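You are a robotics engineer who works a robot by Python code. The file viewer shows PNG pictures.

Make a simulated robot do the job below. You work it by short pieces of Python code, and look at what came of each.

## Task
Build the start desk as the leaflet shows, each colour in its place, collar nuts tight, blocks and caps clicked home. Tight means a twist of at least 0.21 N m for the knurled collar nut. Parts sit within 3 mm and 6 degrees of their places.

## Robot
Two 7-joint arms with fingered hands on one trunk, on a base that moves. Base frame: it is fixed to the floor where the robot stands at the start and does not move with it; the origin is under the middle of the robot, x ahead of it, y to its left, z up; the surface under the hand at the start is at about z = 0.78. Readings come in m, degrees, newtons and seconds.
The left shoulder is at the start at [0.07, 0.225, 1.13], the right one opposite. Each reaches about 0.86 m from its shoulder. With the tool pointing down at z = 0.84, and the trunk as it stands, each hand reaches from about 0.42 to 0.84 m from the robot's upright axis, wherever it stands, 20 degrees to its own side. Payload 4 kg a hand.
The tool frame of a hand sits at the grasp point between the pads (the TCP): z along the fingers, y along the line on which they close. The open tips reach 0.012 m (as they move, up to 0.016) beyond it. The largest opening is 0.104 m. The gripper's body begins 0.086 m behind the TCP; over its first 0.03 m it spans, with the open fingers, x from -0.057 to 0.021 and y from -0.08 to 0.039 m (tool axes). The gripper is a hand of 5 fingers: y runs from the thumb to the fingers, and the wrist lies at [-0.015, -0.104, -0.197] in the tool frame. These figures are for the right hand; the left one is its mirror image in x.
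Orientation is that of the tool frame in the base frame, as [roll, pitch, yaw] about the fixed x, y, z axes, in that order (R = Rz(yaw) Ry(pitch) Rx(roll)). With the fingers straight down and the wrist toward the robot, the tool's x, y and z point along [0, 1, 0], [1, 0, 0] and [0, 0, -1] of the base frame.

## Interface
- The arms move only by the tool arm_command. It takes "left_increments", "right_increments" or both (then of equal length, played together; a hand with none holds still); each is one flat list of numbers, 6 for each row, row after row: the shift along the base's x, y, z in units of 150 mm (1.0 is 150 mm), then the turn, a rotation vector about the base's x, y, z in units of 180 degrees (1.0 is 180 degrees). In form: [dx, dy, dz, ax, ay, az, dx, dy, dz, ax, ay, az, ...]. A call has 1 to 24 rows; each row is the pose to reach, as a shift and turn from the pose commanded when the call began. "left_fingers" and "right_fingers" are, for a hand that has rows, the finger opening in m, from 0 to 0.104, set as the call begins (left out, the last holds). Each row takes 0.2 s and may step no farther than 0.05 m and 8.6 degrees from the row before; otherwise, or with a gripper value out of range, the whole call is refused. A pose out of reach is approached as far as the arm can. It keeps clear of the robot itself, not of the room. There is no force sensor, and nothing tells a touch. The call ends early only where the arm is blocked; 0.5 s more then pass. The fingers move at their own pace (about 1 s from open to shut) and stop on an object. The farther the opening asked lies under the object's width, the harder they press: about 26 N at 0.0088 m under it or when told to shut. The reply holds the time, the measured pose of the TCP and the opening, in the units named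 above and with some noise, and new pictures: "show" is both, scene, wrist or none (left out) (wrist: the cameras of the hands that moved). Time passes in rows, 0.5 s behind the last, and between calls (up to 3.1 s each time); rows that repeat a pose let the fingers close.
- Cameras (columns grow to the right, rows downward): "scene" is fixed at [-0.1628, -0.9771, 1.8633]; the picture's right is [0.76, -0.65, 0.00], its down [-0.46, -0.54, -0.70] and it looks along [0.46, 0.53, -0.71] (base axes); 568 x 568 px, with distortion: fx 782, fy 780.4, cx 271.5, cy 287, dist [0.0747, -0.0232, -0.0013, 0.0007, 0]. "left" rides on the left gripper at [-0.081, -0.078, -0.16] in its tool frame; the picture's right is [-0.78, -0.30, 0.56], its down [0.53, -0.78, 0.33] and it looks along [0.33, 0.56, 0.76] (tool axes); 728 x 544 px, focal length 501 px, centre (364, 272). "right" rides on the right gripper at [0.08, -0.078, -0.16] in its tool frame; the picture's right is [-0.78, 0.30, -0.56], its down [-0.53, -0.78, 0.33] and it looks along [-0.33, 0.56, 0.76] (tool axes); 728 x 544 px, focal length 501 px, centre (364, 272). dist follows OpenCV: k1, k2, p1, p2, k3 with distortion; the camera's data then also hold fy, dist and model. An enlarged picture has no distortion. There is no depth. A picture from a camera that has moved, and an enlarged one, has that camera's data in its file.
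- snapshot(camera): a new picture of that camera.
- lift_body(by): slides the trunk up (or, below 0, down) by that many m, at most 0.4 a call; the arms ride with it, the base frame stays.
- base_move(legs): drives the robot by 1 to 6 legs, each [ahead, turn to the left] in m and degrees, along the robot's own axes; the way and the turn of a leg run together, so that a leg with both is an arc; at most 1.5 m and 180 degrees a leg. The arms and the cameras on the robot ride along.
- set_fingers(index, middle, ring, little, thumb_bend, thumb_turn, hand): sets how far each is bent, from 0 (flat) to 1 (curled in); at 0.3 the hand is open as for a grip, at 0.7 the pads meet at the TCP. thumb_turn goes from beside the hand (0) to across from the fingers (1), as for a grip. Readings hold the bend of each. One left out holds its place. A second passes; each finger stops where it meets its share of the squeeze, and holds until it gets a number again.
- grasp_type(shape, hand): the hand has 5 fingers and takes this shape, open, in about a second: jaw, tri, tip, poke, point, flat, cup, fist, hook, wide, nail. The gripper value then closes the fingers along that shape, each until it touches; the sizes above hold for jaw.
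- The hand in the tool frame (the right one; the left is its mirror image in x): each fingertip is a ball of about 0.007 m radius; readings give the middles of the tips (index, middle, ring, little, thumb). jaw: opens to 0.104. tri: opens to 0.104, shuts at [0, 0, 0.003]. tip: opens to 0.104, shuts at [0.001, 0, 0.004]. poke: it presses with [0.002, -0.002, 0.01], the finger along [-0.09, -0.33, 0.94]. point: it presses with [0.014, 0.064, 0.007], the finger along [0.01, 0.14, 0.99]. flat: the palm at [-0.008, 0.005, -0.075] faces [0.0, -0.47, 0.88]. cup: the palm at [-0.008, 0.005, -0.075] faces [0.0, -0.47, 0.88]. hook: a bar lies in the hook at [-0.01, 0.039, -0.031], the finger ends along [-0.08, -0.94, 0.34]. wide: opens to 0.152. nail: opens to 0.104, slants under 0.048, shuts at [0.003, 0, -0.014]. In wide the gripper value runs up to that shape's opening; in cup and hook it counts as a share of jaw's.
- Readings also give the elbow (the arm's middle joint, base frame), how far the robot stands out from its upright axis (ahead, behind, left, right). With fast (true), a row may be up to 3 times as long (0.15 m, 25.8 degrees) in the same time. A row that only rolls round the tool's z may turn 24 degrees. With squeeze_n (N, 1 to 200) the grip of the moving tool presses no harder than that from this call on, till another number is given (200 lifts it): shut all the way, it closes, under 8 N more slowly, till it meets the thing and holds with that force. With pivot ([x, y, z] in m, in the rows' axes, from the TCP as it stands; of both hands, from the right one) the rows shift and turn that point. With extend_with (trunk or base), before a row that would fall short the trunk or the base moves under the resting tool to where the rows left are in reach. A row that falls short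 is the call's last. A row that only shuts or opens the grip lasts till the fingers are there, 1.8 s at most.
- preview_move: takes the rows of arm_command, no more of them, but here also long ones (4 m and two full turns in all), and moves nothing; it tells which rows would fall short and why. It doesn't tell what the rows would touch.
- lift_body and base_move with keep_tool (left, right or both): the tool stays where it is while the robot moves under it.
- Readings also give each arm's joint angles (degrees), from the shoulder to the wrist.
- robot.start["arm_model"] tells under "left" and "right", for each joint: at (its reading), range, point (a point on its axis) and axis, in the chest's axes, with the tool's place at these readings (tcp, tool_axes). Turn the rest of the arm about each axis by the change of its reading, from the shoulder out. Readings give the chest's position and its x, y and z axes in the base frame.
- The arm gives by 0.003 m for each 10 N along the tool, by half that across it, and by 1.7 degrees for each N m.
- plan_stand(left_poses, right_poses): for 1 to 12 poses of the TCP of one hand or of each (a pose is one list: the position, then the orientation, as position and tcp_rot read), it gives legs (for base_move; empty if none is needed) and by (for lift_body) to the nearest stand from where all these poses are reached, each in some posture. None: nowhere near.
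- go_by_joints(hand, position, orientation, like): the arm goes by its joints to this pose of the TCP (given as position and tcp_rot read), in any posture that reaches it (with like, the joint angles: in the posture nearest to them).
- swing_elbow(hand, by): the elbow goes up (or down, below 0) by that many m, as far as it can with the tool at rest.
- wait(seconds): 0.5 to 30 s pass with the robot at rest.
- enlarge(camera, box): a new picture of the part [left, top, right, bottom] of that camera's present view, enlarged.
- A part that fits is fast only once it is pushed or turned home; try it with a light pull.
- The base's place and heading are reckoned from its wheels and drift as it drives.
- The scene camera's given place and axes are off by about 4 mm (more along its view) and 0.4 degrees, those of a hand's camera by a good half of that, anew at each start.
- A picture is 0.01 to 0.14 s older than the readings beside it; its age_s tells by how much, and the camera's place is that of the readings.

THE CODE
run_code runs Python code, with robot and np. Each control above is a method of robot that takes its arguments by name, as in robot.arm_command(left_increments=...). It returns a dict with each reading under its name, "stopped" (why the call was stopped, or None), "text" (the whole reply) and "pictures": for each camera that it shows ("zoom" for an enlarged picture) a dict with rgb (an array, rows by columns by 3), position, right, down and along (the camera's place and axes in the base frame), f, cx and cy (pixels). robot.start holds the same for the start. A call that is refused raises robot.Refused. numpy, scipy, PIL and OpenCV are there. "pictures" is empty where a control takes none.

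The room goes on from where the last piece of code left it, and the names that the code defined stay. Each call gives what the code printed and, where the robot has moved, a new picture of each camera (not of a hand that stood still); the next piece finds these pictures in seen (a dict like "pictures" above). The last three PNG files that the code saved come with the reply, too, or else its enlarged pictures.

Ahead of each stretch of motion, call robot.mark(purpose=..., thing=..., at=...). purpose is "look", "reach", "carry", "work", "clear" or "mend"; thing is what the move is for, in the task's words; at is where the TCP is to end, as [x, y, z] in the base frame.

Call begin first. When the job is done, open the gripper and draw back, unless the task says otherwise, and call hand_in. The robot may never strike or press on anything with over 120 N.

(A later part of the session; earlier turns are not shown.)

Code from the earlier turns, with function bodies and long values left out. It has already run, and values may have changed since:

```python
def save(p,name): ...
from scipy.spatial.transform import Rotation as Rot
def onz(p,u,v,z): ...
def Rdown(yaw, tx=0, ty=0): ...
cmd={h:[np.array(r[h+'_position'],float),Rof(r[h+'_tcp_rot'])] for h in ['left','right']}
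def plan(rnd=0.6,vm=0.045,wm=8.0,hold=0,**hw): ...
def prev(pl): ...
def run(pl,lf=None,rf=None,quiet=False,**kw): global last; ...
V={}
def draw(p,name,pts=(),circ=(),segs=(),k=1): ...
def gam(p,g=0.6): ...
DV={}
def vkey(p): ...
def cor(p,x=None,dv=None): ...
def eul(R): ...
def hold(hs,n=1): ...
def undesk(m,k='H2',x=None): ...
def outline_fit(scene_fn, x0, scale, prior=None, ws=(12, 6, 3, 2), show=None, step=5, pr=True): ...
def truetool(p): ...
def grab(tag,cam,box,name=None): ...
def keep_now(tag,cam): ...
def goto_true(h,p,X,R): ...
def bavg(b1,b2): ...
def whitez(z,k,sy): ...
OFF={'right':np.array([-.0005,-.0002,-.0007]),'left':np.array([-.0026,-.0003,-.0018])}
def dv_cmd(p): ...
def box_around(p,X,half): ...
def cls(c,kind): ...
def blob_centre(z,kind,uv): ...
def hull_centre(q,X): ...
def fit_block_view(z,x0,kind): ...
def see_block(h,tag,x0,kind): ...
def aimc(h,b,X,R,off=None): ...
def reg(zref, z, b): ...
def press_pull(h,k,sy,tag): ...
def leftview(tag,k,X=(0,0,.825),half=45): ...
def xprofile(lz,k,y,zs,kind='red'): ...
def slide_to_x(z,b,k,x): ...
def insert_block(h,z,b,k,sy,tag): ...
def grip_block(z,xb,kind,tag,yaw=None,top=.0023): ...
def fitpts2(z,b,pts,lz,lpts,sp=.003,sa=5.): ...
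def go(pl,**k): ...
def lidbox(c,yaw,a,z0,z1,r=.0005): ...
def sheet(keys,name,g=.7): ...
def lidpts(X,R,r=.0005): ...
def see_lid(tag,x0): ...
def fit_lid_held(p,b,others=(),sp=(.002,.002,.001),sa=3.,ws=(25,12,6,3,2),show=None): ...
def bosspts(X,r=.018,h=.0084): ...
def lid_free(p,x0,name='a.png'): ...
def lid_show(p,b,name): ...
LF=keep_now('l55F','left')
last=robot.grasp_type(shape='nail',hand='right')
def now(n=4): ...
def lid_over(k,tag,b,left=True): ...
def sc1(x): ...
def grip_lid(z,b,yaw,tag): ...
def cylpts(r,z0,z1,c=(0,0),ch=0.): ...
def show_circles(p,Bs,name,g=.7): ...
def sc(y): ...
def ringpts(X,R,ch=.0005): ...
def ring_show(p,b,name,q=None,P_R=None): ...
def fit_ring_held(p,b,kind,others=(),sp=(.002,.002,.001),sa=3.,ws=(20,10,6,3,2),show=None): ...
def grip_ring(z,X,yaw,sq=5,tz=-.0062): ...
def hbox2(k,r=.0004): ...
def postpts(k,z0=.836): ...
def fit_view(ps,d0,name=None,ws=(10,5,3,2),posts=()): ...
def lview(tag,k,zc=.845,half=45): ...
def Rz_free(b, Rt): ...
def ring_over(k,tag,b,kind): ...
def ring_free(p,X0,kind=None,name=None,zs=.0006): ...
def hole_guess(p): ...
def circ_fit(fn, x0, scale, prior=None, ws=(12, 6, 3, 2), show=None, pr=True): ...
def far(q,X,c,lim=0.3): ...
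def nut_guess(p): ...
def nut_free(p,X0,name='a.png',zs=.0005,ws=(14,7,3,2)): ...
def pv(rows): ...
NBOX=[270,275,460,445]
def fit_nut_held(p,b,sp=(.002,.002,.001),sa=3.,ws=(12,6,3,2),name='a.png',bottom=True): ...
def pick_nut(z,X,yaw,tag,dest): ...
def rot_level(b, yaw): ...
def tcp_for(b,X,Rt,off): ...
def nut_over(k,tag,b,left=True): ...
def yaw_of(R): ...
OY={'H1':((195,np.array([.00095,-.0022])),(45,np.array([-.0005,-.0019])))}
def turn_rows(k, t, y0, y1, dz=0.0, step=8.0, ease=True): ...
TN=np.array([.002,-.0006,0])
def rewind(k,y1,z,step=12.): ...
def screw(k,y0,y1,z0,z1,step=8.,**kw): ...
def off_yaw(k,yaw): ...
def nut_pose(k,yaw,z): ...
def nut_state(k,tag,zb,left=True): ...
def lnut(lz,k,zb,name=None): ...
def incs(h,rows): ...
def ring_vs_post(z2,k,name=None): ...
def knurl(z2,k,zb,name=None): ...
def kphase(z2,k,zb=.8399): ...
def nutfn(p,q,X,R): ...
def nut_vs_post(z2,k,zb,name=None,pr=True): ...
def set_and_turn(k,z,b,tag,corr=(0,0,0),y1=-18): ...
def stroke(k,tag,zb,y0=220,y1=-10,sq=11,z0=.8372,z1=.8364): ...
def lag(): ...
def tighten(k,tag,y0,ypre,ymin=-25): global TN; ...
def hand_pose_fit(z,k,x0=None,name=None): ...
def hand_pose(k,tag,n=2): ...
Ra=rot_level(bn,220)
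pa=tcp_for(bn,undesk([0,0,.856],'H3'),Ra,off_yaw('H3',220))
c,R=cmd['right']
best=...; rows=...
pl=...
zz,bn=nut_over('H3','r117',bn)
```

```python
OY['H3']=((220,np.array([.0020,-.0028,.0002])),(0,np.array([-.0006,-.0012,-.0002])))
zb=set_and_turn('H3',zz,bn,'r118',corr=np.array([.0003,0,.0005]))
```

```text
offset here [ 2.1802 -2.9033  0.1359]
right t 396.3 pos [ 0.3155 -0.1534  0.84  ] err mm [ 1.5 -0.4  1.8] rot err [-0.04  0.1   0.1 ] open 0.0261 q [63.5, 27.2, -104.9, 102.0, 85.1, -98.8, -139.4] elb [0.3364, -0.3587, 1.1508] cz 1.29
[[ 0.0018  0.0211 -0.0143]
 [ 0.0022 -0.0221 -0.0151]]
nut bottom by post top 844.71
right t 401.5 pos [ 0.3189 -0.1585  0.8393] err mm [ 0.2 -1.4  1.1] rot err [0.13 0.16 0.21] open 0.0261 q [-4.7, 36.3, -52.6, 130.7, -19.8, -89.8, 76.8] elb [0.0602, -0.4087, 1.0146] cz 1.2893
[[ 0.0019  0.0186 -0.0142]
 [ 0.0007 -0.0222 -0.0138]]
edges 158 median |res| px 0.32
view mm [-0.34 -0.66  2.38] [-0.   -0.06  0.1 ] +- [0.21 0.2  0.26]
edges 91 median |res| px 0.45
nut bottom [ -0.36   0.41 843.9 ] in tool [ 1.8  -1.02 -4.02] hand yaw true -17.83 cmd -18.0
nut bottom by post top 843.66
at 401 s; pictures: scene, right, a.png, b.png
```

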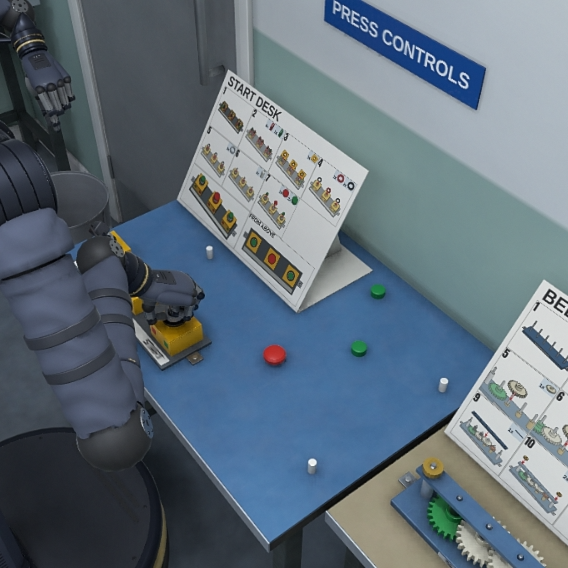

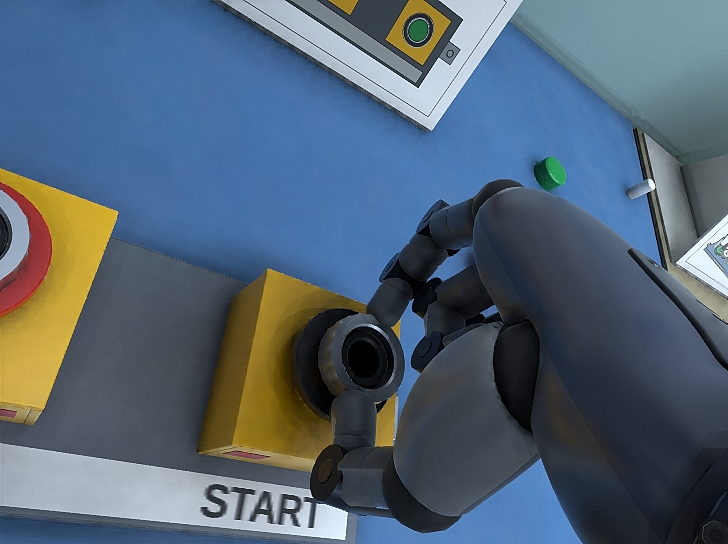

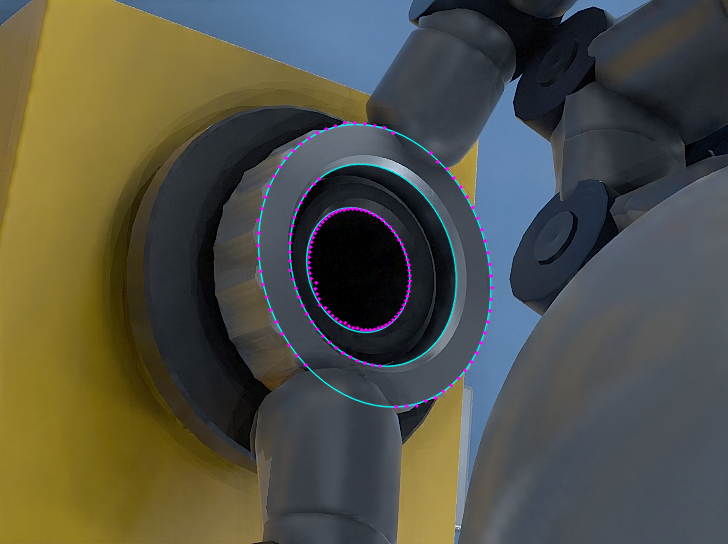

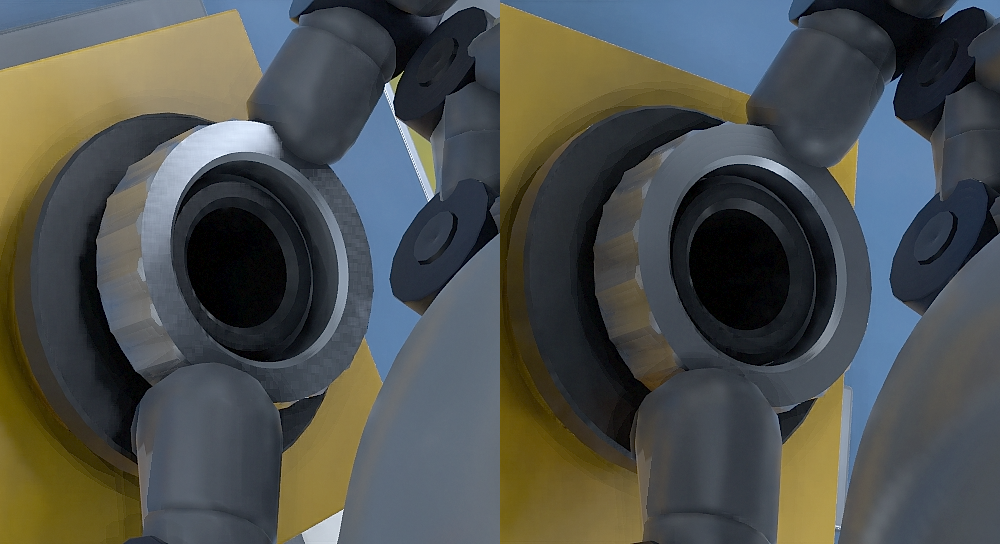

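```python
OY['H3']=((220,np.array([.0020,-.0028,.0004])),(0,np.array([-.0007,-.0014,.0003])))
zb=stroke('H3','r119',zb,z0=.8378,z1=.8369)
zb=stroke('H3','r120',zb,z0=.8374,z1=.8366)
zb=stroke('H3','r121',zb,z0=.8370,z1=.8363)
```

```text
right t 407.1 pos [ 0.3143 -0.1509  0.8383] err mm [0.3 1.5 0.9] rot err [ 0.21 -0.09  0.1 ] open 0.0475 q [63.9, 27.1, -105.9, 102.5, 84.5, -97.4, -138.8] elb [0.342, -0.3588, 1.1545] cz 1.2899
[[0.0034, 0.0206, -0.014], [0.0022, -0.0223, -0.0152]] 0.0264
right t 414.0 pos [ 0.3174 -0.1562  0.8357] err mm [-1.1  1.  -0.9] rot err [ 0.33  0.14 -0.1 ] open 0.0257 q [-1.2, 42.1, -56.1, 131.4, -14.6, -84.0, 76.0] elb [0.0736, -0.4333, 1.0299] cz 1.2889
[[0.003, 0.0205, -0.0135], [0.0016, -0.0214, -0.016]]
edges 178 median |res| px 0.3
view mm [-0.98 -0.85  1.4 ] [ 0.06 -0.08 -0.08] +- [0.2  0.19 0.23]
edges 91 median |res| px 0.78
nut bottom [ -0.45   0.43 843.03] in tool [ 2.4  -0.09 -5.72] hand yaw true -10.17 cmd -10.0
nut bottom by post top 842.74
right t 419.4 pos [ 0.313  -0.1532  0.8373] err mm [-1.  -0.8  0.3] rot err [0.15 0.13 0.1 ] open 0.047 q [65.4, 27.1, -107.8, 102.9, 85.5, -95.9, -138.7] elb [0.3429, -0.3576, 1.1586] cz 1.2889
[[0.0019, 0.02, -0.0135], [0.0017, -0.0233, -0.0148]] 0.0267
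right t 426.1 pos [ 0.3173 -0.1589  0.8372] err mm [-1.2 -1.7  0.9] rot err [0.21 0.06 0.4 ] open 0.0263 q [1.1, 43.4, -58.6, 131.4, -13.8, -84.2, 77.7] elb [0.0858, -0.4393, 1.0363] cz 1.2884
[[0.0015, 0.0196, -0.0139], [0.0004, -0.0225, -0.0154]]
edges 180 median |res| px 0.34
view mm [-0.95 -1.57  1.34] [ 0.02 -0.07  0.16] +- [0.2  0.19 0.23]
edges 91 median |res| px 0.49
nut bottom [ -0.29   0.43 841.96] in tool [ 3.1  -0.07 -5.03] hand yaw true -9.69 cmd -10.0
nut bottom by post top 841.82
right t 431.6 pos [ 0.3163 -0.1521  0.8373] err mm [2.3 0.3 0.7] rot err [ 0.27 -0.17  0.2 ] open 0.0476 q [67.3, 26.3, -110.1, 102.7, 86.9, -94.1, -138.5] elb [0.3479, -0.3542, 1.1643] cz 1.2886
[[0.0031, 0.0201, -0.0133], [0.0023, -0.0215, -0.015]] 0.0259
right t 438.3 pos [ 0.3178 -0.1586  0.8365] err mm [-0.7 -1.4  0.5] rot err [ 0.31  0.05 -0.2 ] open 0.0252 q [2.2, 43.8, -60.1, 131.4, -13.9, -84.6, 79.3] elb [0.0902, -0.4423, 1.0375] cz 1.2894
[[0.0029, 0.0184, -0.0132], [0.0015, -0.023, -0.0129]]
edges 181 median |res| px 0.31
view mm [-0.27 -1.35  1.45] [ 0.05 -0.12 -0.07] +- [0.2  0.19 0.24]
edges 93 median |res| px 1.4
nut bottom [ -0.3    0.45 840.99] in tool [ 2.8  -0.72 -4.24] hand yaw true -10.19 cmd -10.0
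nut bottom by post top 840.86
at 438 s; pictures: scene, right, a.png, b.png
```

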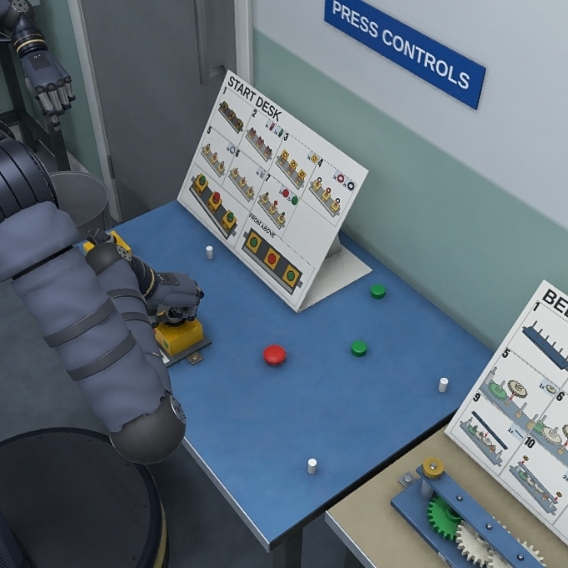

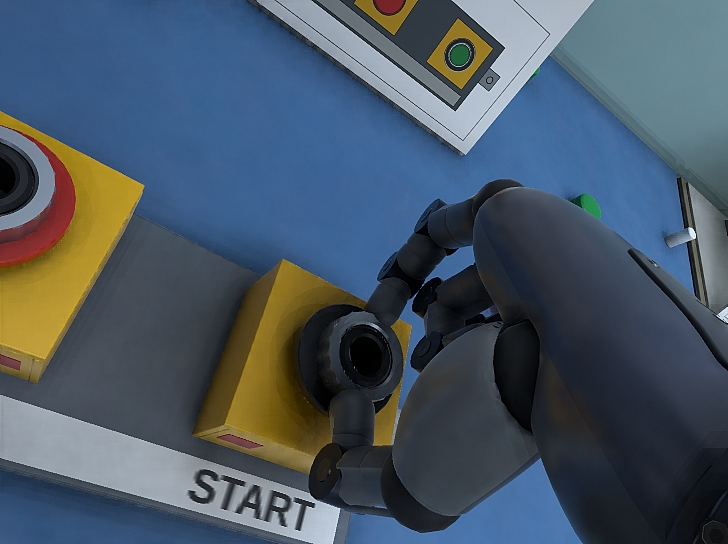

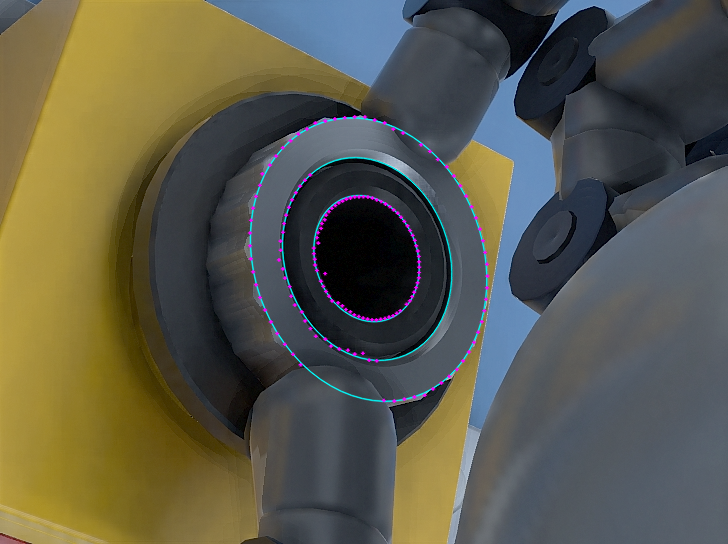

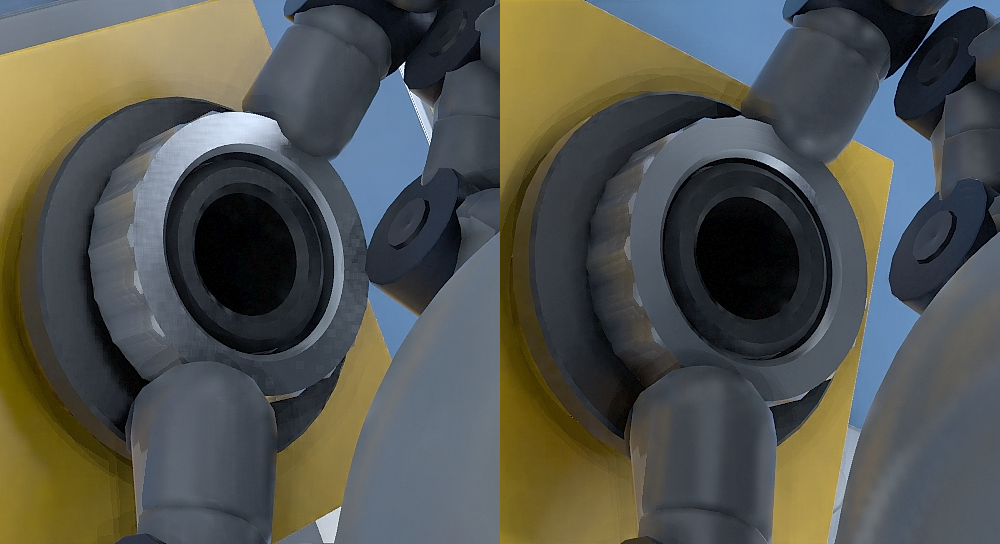

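```python
def tighten(k,tag,y0,ypre,ymin=-25):
    global TN
    keep=TN.copy();TN=np.array([.0012,-.0008,0])
    try:
        rewind(k,y0,.8360,step=13)
        run(hold(['right'],1),rf=0.,squeeze_n=200,quiet=True);print(np.array(last['right_fingertips'])[[0,4]].tolist(),last['right_opening'])
        ph0=kphase(grab(tag+'g','right',NBOX),k,.8408)[0]
        screw(k,y0,ypre,.8360,.8356,step=9.2,quiet=True,fast=True);y=ypre
        while True:
            T=np.array(last['right_fingertips']);z=grab(tag,'right',NBOX);ph=kphase(z,k,.8402);h=hand_pose(k,tag+'h',1);bh=(ph[0]-ph0+(y0-y)+2)%18-2
            print('yaw',y,'index x',T[0,0],'thumb x',T[4,0],'lag',round(lag(),2),'knurl behind',round(bh,1),ph[1])
            if last['stopped'] or T[4,0]-T[0,0]<-.005 or h[5]>.75 or (bh>8 and h[5]>.3) or y<=ymin:break
            run({'right':[nut_pose(k,y-d,.8356) for d in (5,10)]},quiet=True);y-=10
    finally:TN=keep
    save(gam(z,.7),'a.png');return h
h3=tighten('H3','r122',220,12,ymin=-15);nut_vs_post(V['r122'],'H3',.8401)
```

```text
right t 443.7 pos [ 0.3173 -0.1533  0.8358] err mm [ 3.  -0.2  0.2] rot err [ 0.14 -0.01  0.1 ] open 0.045 q [68.2, 25.8, -111.7, 102.2, 87.6, -92.7, -138.7] elb [0.3498, -0.3527, 1.1706] cz 1.2881
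[[0.0027, 0.0202, -0.0137], [0.0016, -0.0226, -0.0154]] 0.0279
edges 117 median |res| px 0.12
r122h seat in tool [ 2.34 -0.   -3.64] rot vs cmd [0.017 0.069 0.557]
yaw 12 index x 0.0024 thumb x 0.0019 lag 0.6 knurl behind 2.8 9.1
edges 144 median |res| px 0.14
r122h seat in tool [ 1.75 -0.07 -3.81] rot vs cmd [0.197 0.043 0.651]
yaw 2 index x 0.0024 thumb x -0.0002 lag 0.6 knurl behind 11.4 7.9
nut bottom by post top 840.07
at 451 s; pictures: scene, right, a.png
```

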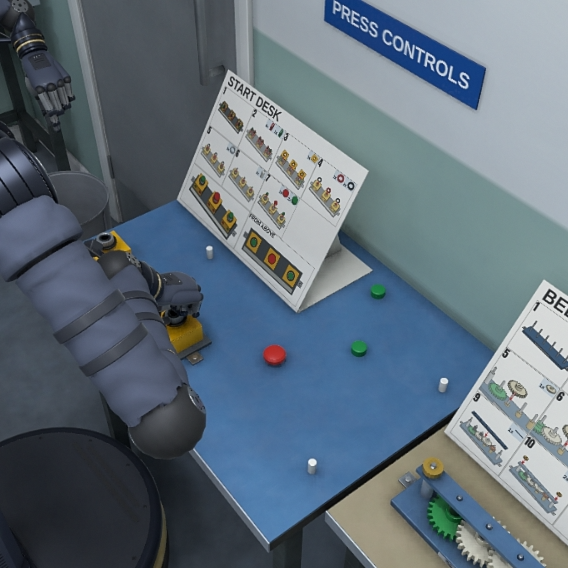

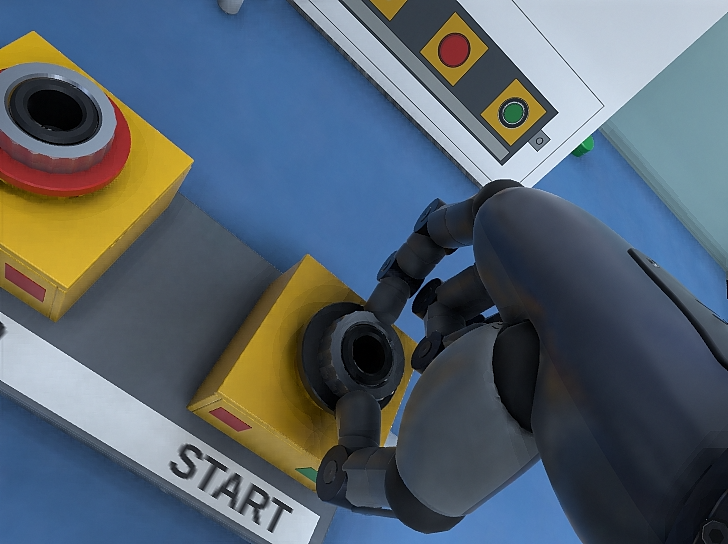

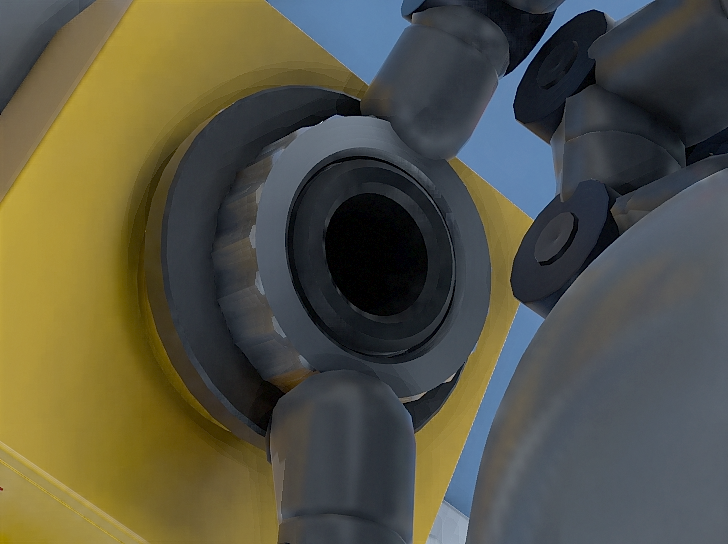

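```python
keep=TN.copy();TN=np.array([.0012,-.0008,0])
print(kphase(V['r122'],'H3',.8401))
run({'right':[nut_pose('H3',y,.8356) for y in (-2,-6)]});TN=keep;print(np.array(last['right_fingertips'])[[0,4]])
h3=hand_pose('H3','r123h',2);k3=grab('r123k','right',NBOX);print(kphase(k3,'H3',.8401))
robot.mark(purpose='clear',thing='collar nut',at=[0.318,-0.157,0.865])
run(hold(['right'],2),rf=.047);print(np.array(last['right_fingertips'])[[0,4]])
h4=hand_pose('H3','r124h',2);k4=grab('r124k','right',NBOX);print(kphase(k4,'H3',.8401));nut_vs_post(k4,'H3',.8401,'a.png')
print('spring-back deg',round(h3[5]-h4[5],3),'torque',round((h3[5]-h4[5])/1.7,3),'shift',(h3-h4)[:3].round(2))
save(gam(grab('l124','left',box_around(LF,undesk([0,0,.835],'H3'),45)),.55),'b.png')
```

```text
(8.11, 7.9)
right t 451.9 pos [ 0.318  -0.1582  0.8356] err mm [-1.  -1.9  0.3] rot err [0.  0.  0.6] open 0.0247 q [4.9, 46.3, -63.0, 131.4, -12.3, -81.4, 78.1] elb [0.1014, -0.4534, 1.0497] cz 1.2891
[[ 0.0024  0.02   -0.0131]
 [-0.0006 -0.0223 -0.015 ]]
edges 181 median |res| px 0.32
edges 181 median |res| px 0.31
r123h seat in tool [ 2.23  0.14 -3.63] rot vs cmd [-0.012 -0.054  0.617]
(4.2, 8.2)
right t 453.5 pos [ 0.3197 -0.1555  0.8342] err mm [ 0.7  0.8 -1.1] rot err [-0.39  0.14 -0.  ] open 0.048 q [5.0, 45.5, -63.0, 131.0, -12.6, -82.2, 78.1] elb [0.0996, -0.4461, 1.0486] cz 1.2901
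[[ 0.0015  0.0316 -0.014 ]
 [ 0.0015 -0.0308 -0.0139]]
edges 175 median |res| px 0.26
edges 175 median |res| px 0.24
r124h seat in tool [ 0.18 -1.32 -4.44] rot vs cmd [-0.137 -0.043  0.049]
(4.63, 7.9)
nut bottom by post top 840.15
spring-back deg 0.568 torque 0.334 shift [2.05 1.46 0.81]
at 454 s; pictures: scene, right, a.png, b.png
```

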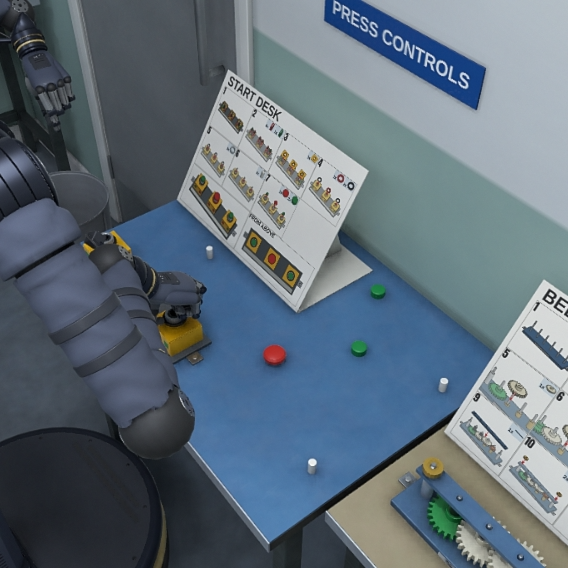

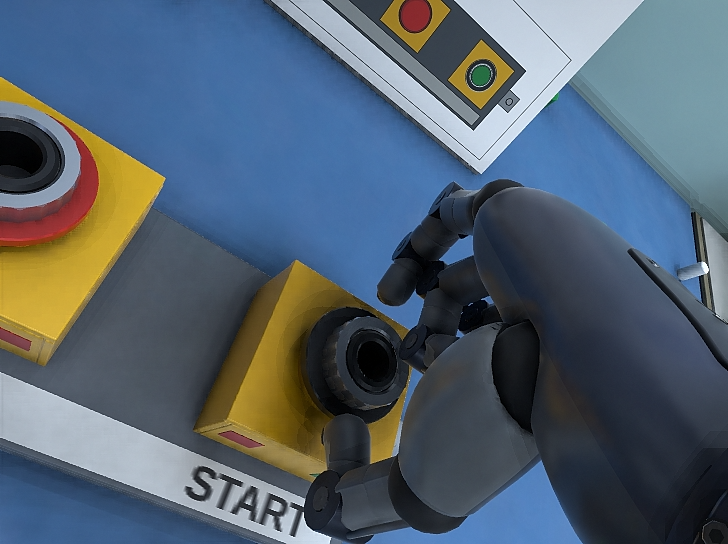

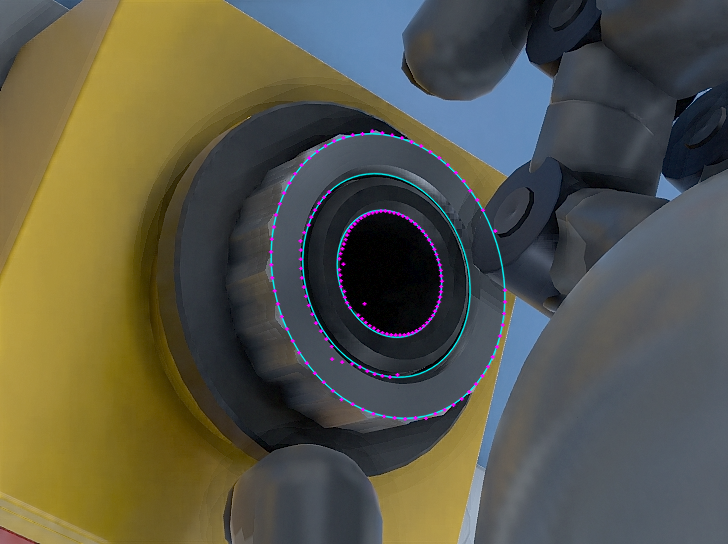

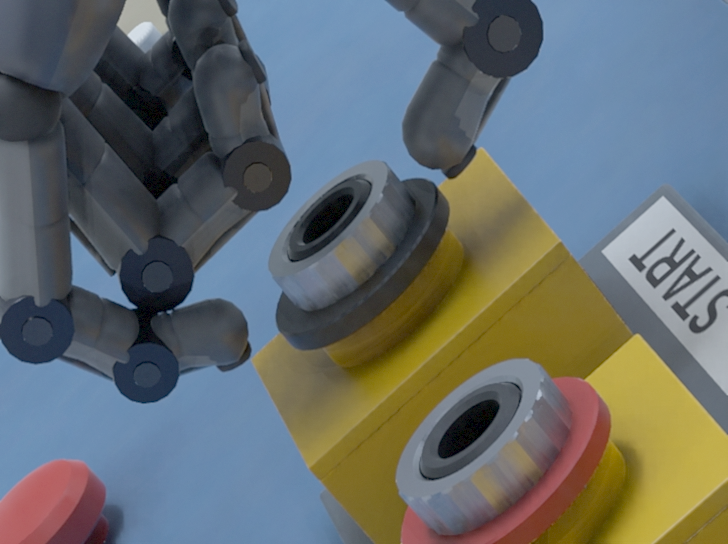

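```python
PR,PH=.0064,.026
def pinpts(X,R):return cylpts(PR,0,PH,ch=.001)@R.T+X
PP={}
for k,(u,v) in (('C',(312,466)),('A',(443,385)),('B',(210,252))):
    p=grab('s2pin'+k,'scene',[u-47,v-47,u+47,v+47]);X0=onz(cor(p),284,284,.793);X0[2]=.780
    x,sd=outline_fit(lambda x:[(p,cor(p),pinpts(np.r_[x[:2],.780],np.eye(3)),0,None,1)],X0[:2],[1e-3]*2,ws=(20,10,5,3),show={{'C':'a.png','A':'b.png','B':'d.png'}[k]:p});PP[k]=np.r_[x,.780];print(k,x)
p=grab('r124bore','right',[340,320,410,390]);save(gam(p,.3),'c.png')
```

```text
edges 90 median |res| px 0.16
C [ 0.3157 -0.5173]
edges 90 median |res| px 0.21
A [ 0.5925 -0.5468]
edges 94 median |res| px 0.26
B [ 0.4961 -0.0229]
at 454 s; pictures: b.png, d.png, c.png
```

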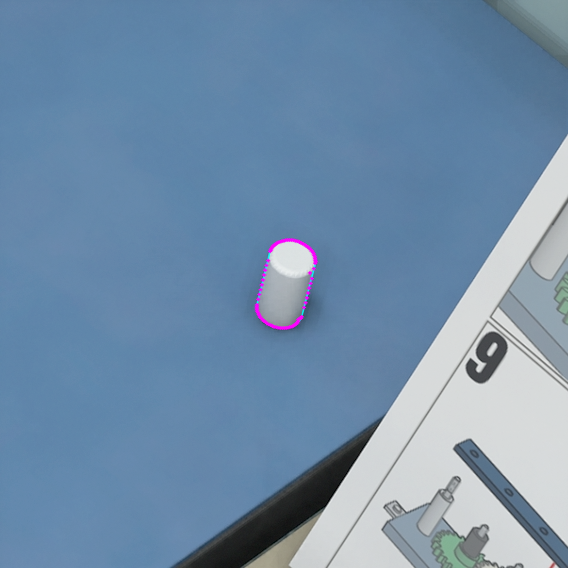

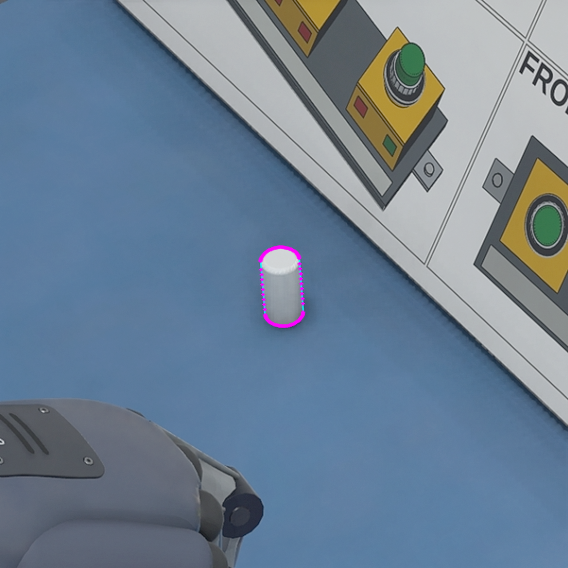

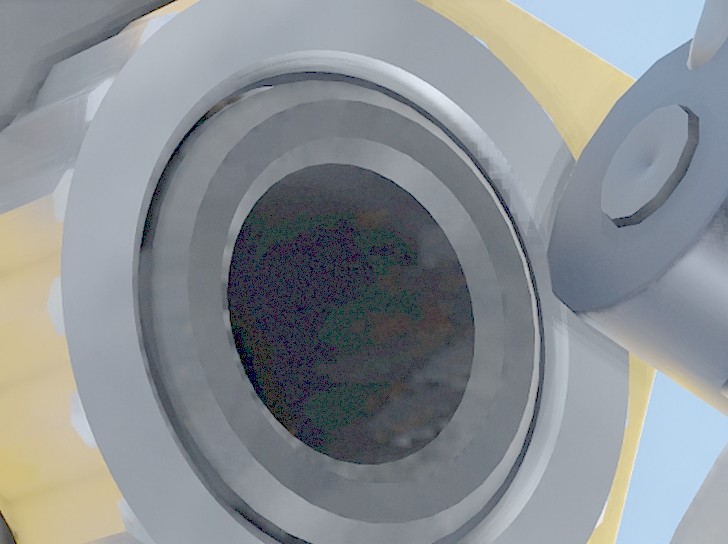

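```python
c,R=cmd['right']
Rt=Rdown(-5);ph=np.r_[PP['C'][:2]+[0,.002],.832]-OFF['right']
pl=plan(right=[(c+[0,0,.030],Rdown(-6),.03),(np.array([.325,-.22,.872]),Rt),(np.array([.32,-.47,.86]),Rt),(ph+[0,0,.012],Rt,.03),(ph,Rt,.02)],rnd=.5)
back=[(ph+[0,0,-.025],Rt),(ph+[0,0,.05],Rt),(np.array([.325,-.3,.89]),Rdown(5)),(undesk([0,0,.885],'H3'),Rdown(20)),(undesk([0,0,.86],'H3'),Rdown(20))]
print(pv(pl['right']+back).split('\n')[0])
robot.mark(purpose='reach',thing='white pin',at=[0.316,-0.516,0.806])
go(pl)
last=robot.grasp_type(shape='tip',hand='right');print(last['right_fingertips'])
def pin_free(p,X0,name='a.png',zs=.0004):
    x,sd=outline_fit(lambda x:[(p,cor(p),pinpts(x,np.eye(3)),0,'white',1)],X0,[1e-3]*3,prior=lambda x:[(x[2]-X0[2])/zs*.6],ws=(30,14,7,3,2),show={name:p})
    P,Rt=truetool(p);print('pin',x,(sd*1000).round(2),'top in tool',(Rt.T@(x+[0,0,PH]-P)*1000).round(2));return x
F=keep_now('r125F','right');zz=grab('r125','right',box_around(F,PP['C']+[0,0,.013],55));DV[vkey(zz)]=dv_cmd(zz);save(gam(zz,.7),'b.png')
X=pin_free(zz,PP['C']+[0,.002,-.0005])
```

```text
every row is in reach
right t 456.3 pos [ 0.317  -0.5137  0.832 ] err mm [ 0.8  1.4 -0.7] rot err [-0.1   0.01  0.1 ] open 0.048 q [2.1, 96.3, -65.9, 106.1, -37.8, -17.4, 133.5] elb [0.0795, -0.5538, 1.3083] cz 1.2898
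[[0.0, 0.0556, 0.0027], [-0.0095, -0.0034, -0.047], [-0.0253, -0.0069, -0.056], [-0.0363, -0.0085, -0.0624], [0.0014, -0.0585, 0.0018]]
edges 42 median |res| px 0.19
pin [ 0.3141 -0.5166  0.7796] [0.15 0.2  0.38] top in tool [-1.39 -1.48 26.44]
at 458 s; pictures: scene, right, b.png, a.png
```

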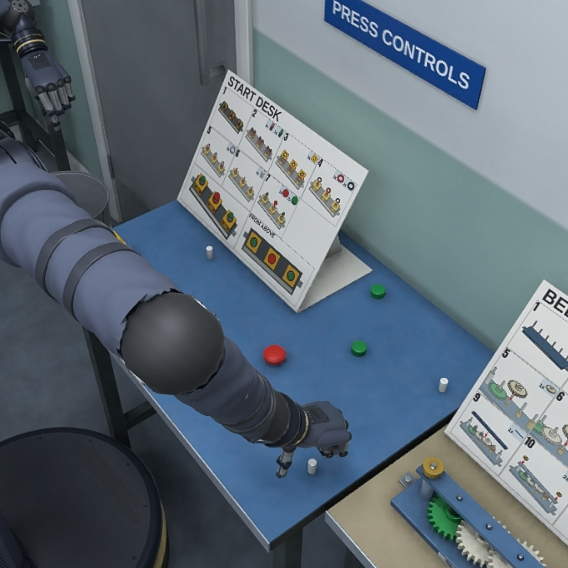

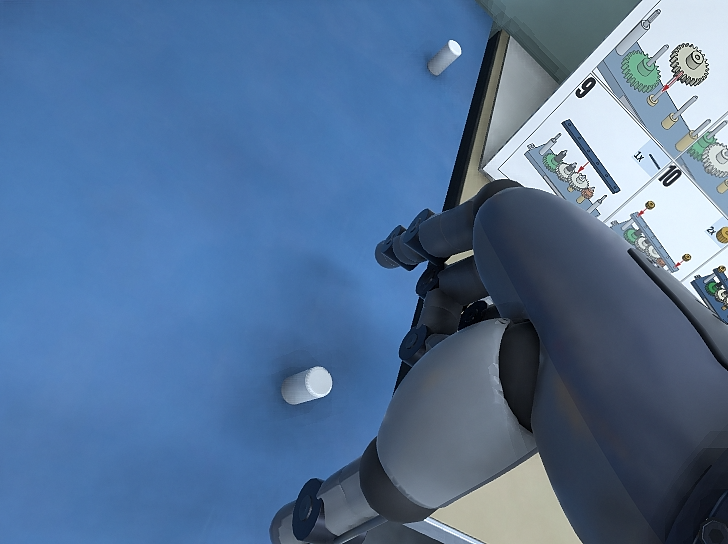

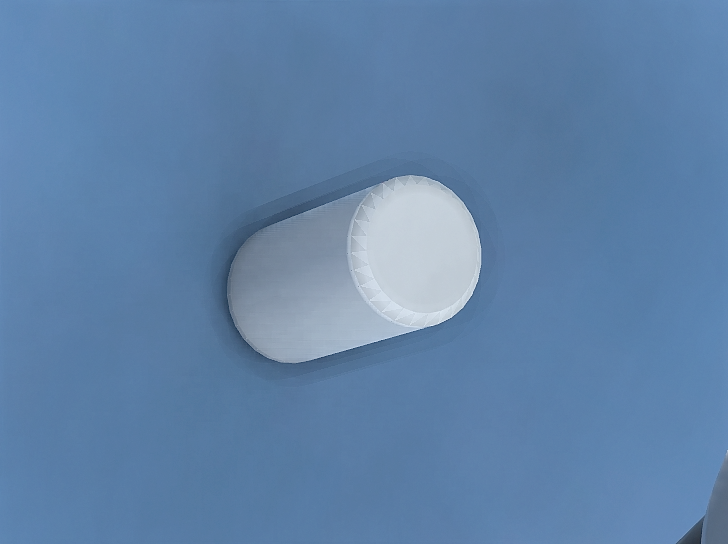

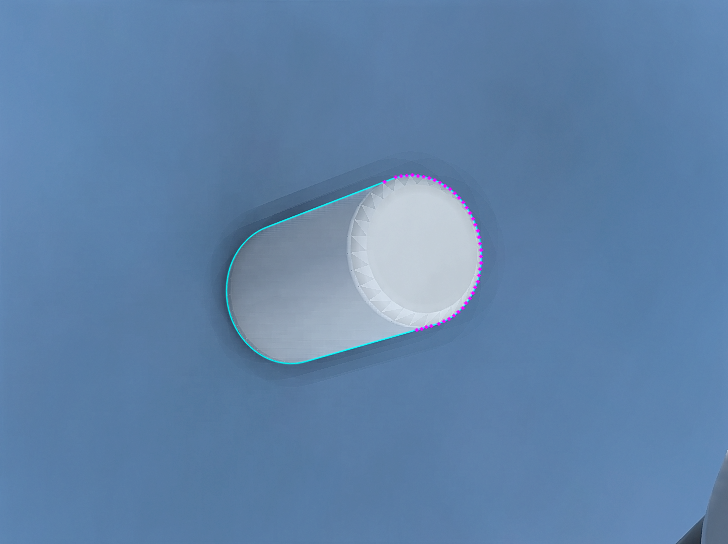

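```python
PBOX=[280,300,420,420]
def down_to_pin(z,X,yaw,t=np.array([.001,-.0003,.0003])):
    Rt=Rdown(yaw);pa,Ra_=goto_true('right',z,X+[0,0,PH]-Rt@t,Rt)
    go(plan(right=[(pa+[0,0,.016],Ra_,.008),(pa,Ra_,.006)],rnd=.4),rf=.026);print(np.array(last['right_fingertips'])[[0,4]])
down_to_pin(zz,X,-5)
zz=grab('r126','right',PBOX);DV[vkey(zz)]=dv_cmd(zz);X=pin_free(zz,X)
P,Rt=truetool(zz);draw(gam(cor(zz),.7),'b.png',circ=[(P+Rt@np.array(t),.007) for t in np.array(last['right_fingertips'])[[0,4]]])
```

```text
right t 461.9 pos [ 0.3157 -0.5181  0.8068] err mm [ 0.9 -0.6  0.2] rot err [-0.33  0.05  0.17] open 0.028 q [2.4, 92.0, -67.0, 101.6, -41.6, -17.3, 135.5] elb [0.0764, -0.5578, 1.2833] cz 1.2897
[[ 0.0006  0.0205  0.0041]
 [ 0.0003 -0.02    0.003 ]]
edges 39 median |res| px 0.14
pin [ 0.3141 -0.5152  0.7796] [0.18 0.22 0.37] top in tool [ 2.38 -0.43  0.23]
at 462 s; pictures: scene, right, a.png, b.png
```

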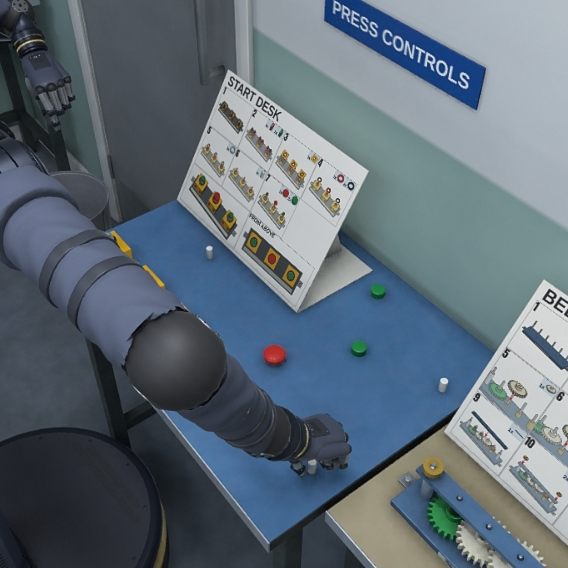

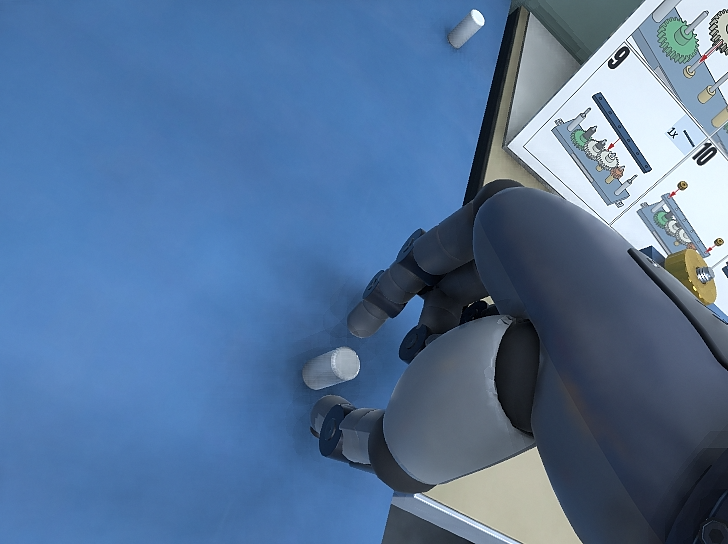

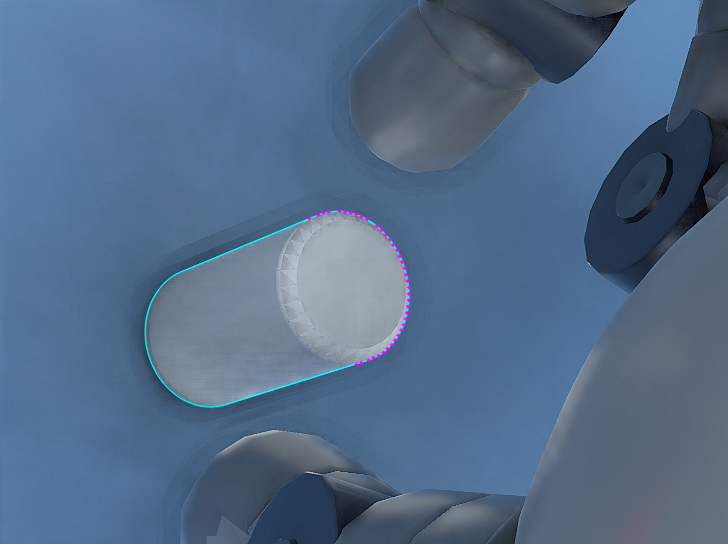

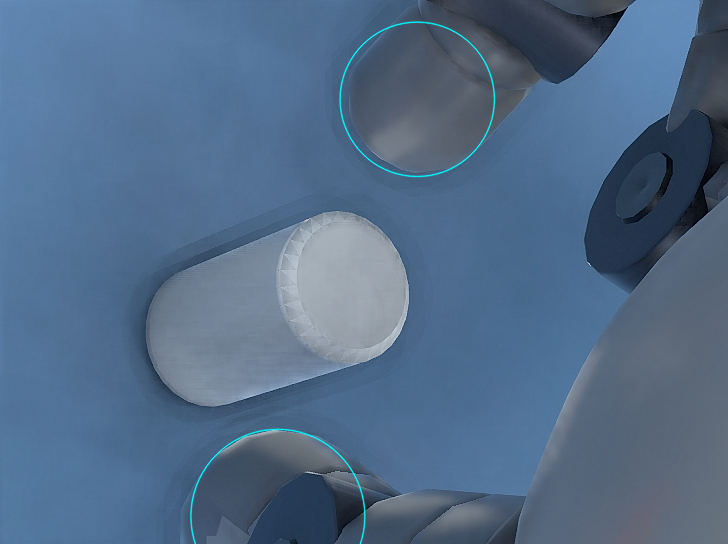

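```python
c,R=cmd['right'];c=c+R@np.array([.0015,-.0002,0])
run({'right':[(c,R)]},quiet=True)
run(hold(['right'],1),rf=0.,squeeze_n=5);print(np.array(last['right_fingertips'])[[0,4]])
def fit_pin_held(p,b,sp=(.002,.002,.001),sa=4.,ws=(14,7,3,2),name='a.png',others=(),kind=None):
    # origin: the middle of the pin's top
    P,Rt=truetool(p)
    def bp(x):return b[0]+x[:3],b[1]@Rot.from_rotvec(np.r_[x[3:],0]).as_matrix()
    def sc(x):
        t,R=bp(x);B=pinpts(P+Rt@t-Rt@R@[0,0,PH],Rt@R);return [(pp,cor(pp),B,0,kind,1) for pp in (p,)+tuple(others)]
    sg=np.array(list(sp)+[np.radians(sa)]*2)
    x,sd=outline_fit(sc,np.zeros(5),sg,prior=lambda x:x/sg*.6,ws=ws,show={name:p})
    print('pin shift mm',(x[:3]*1000).round(2),np.degrees(x[3:]).round(2),'+-',(sd[:3]*1000).round(2),np.degrees(sd[3:]).round(2),'at',(bp(x)[0]*1000).round(2),'tilt in world',eul(Rt@bp(x)[1])[:2]);return bp(x)
zz=grab('r127','right',PBOX);DV[vkey(zz)]=dv_cmd(zz);bp_=fit_pin_held(zz,(np.array([.0009,-.0002,.0003]),R.T),sp=(.002,.002,.0004))
```

```text
right t 463.7 pos [ 0.3155 -0.5166  0.8075] err mm [ 0.7 -0.7  0.9] rot err [-0.33  0.05  0.17] open 0.0018 q [2.3, 92.2, -67.1, 102.0, -41.5, -17.6, 135.4] elb [0.0808, -0.5541, 1.2835] cz 1.2897
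[[ 0.0007  0.0105  0.0054]
 [-0.0006 -0.0128  0.0028]]
edges 100 median |res| px 0.17
pin shift mm [ 1.46 -1.41 -0.02] [-0.31  0.37] +- [0.2  0.22 0.36] [0.24 0.24] at [ 2.36 -1.61  0.28] tilt in world [-0.5  0.4]
at 464 s; pictures: scene, right, a.png
```

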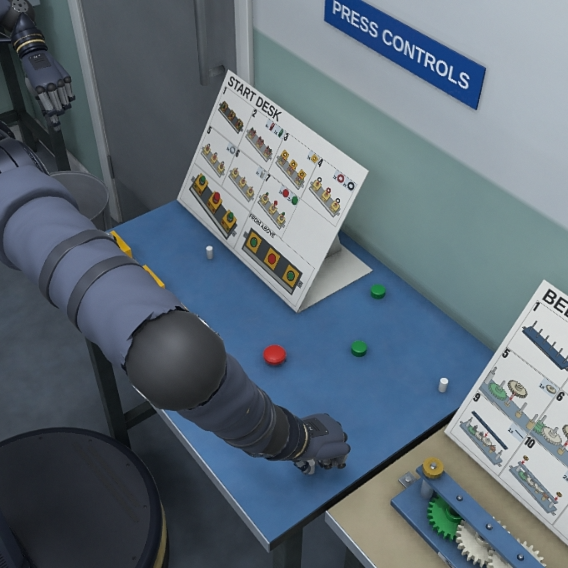

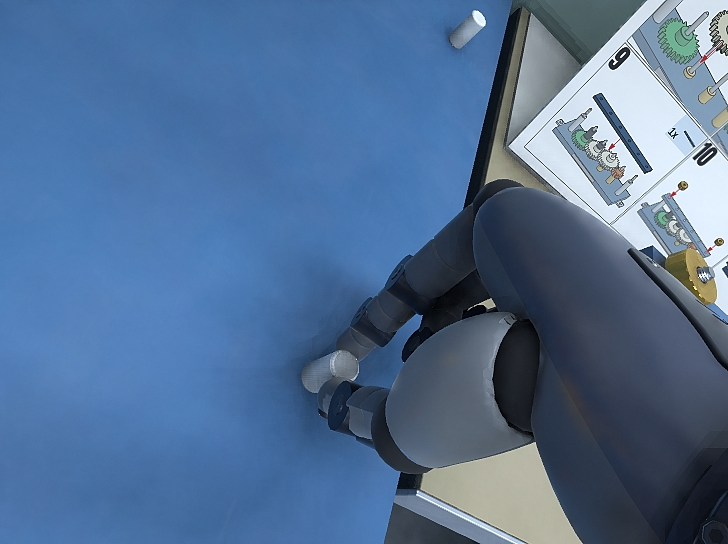

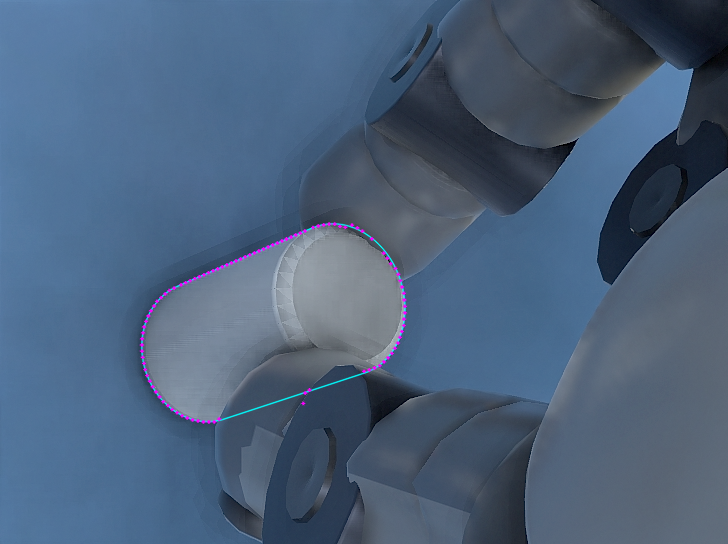

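```python
robot.mark(purpose='carry',thing='white pin',at=[0.318,-0.156,0.864])
c,R=cmd['right'];run({'right':[(c+[0,0,d],R) for d in (.004,.012,.024)]});print(np.array(last['right_fingertips'])[[0,4]])
zz=grab('r128','right',PBOX);DV[vkey(zz)]=dv_cmd(zz);bp_=fit_pin_held(zz,bp_,sp=(.002,.002,.0005))
```

```text
right t 464.9 pos [ 0.3145 -0.5164  0.8312] err mm [-0.3 -0.5  0.6] rot err [0.18 0.1  0.17] open 0.0048 q [3.0, 96.3, -67.1, 105.5, -40.7, -16.9, 136.6] elb [0.0777, -0.5549, 1.3094] cz 1.2897
[[ 0.0008  0.0088  0.0048]
 [ 0.0006 -0.014   0.0028]]
edges 99 median |res| px 0.28
pin shift mm [ 0.24 -0.36 -0.26] [ 0.13 -2.14] +- [0.24 0.25 0.44] [0.27 0.24] at [ 2.6  -1.98  0.02] tilt in world [-0.1 -1.7]
at 465 s; pictures: scene, right, a.png
```

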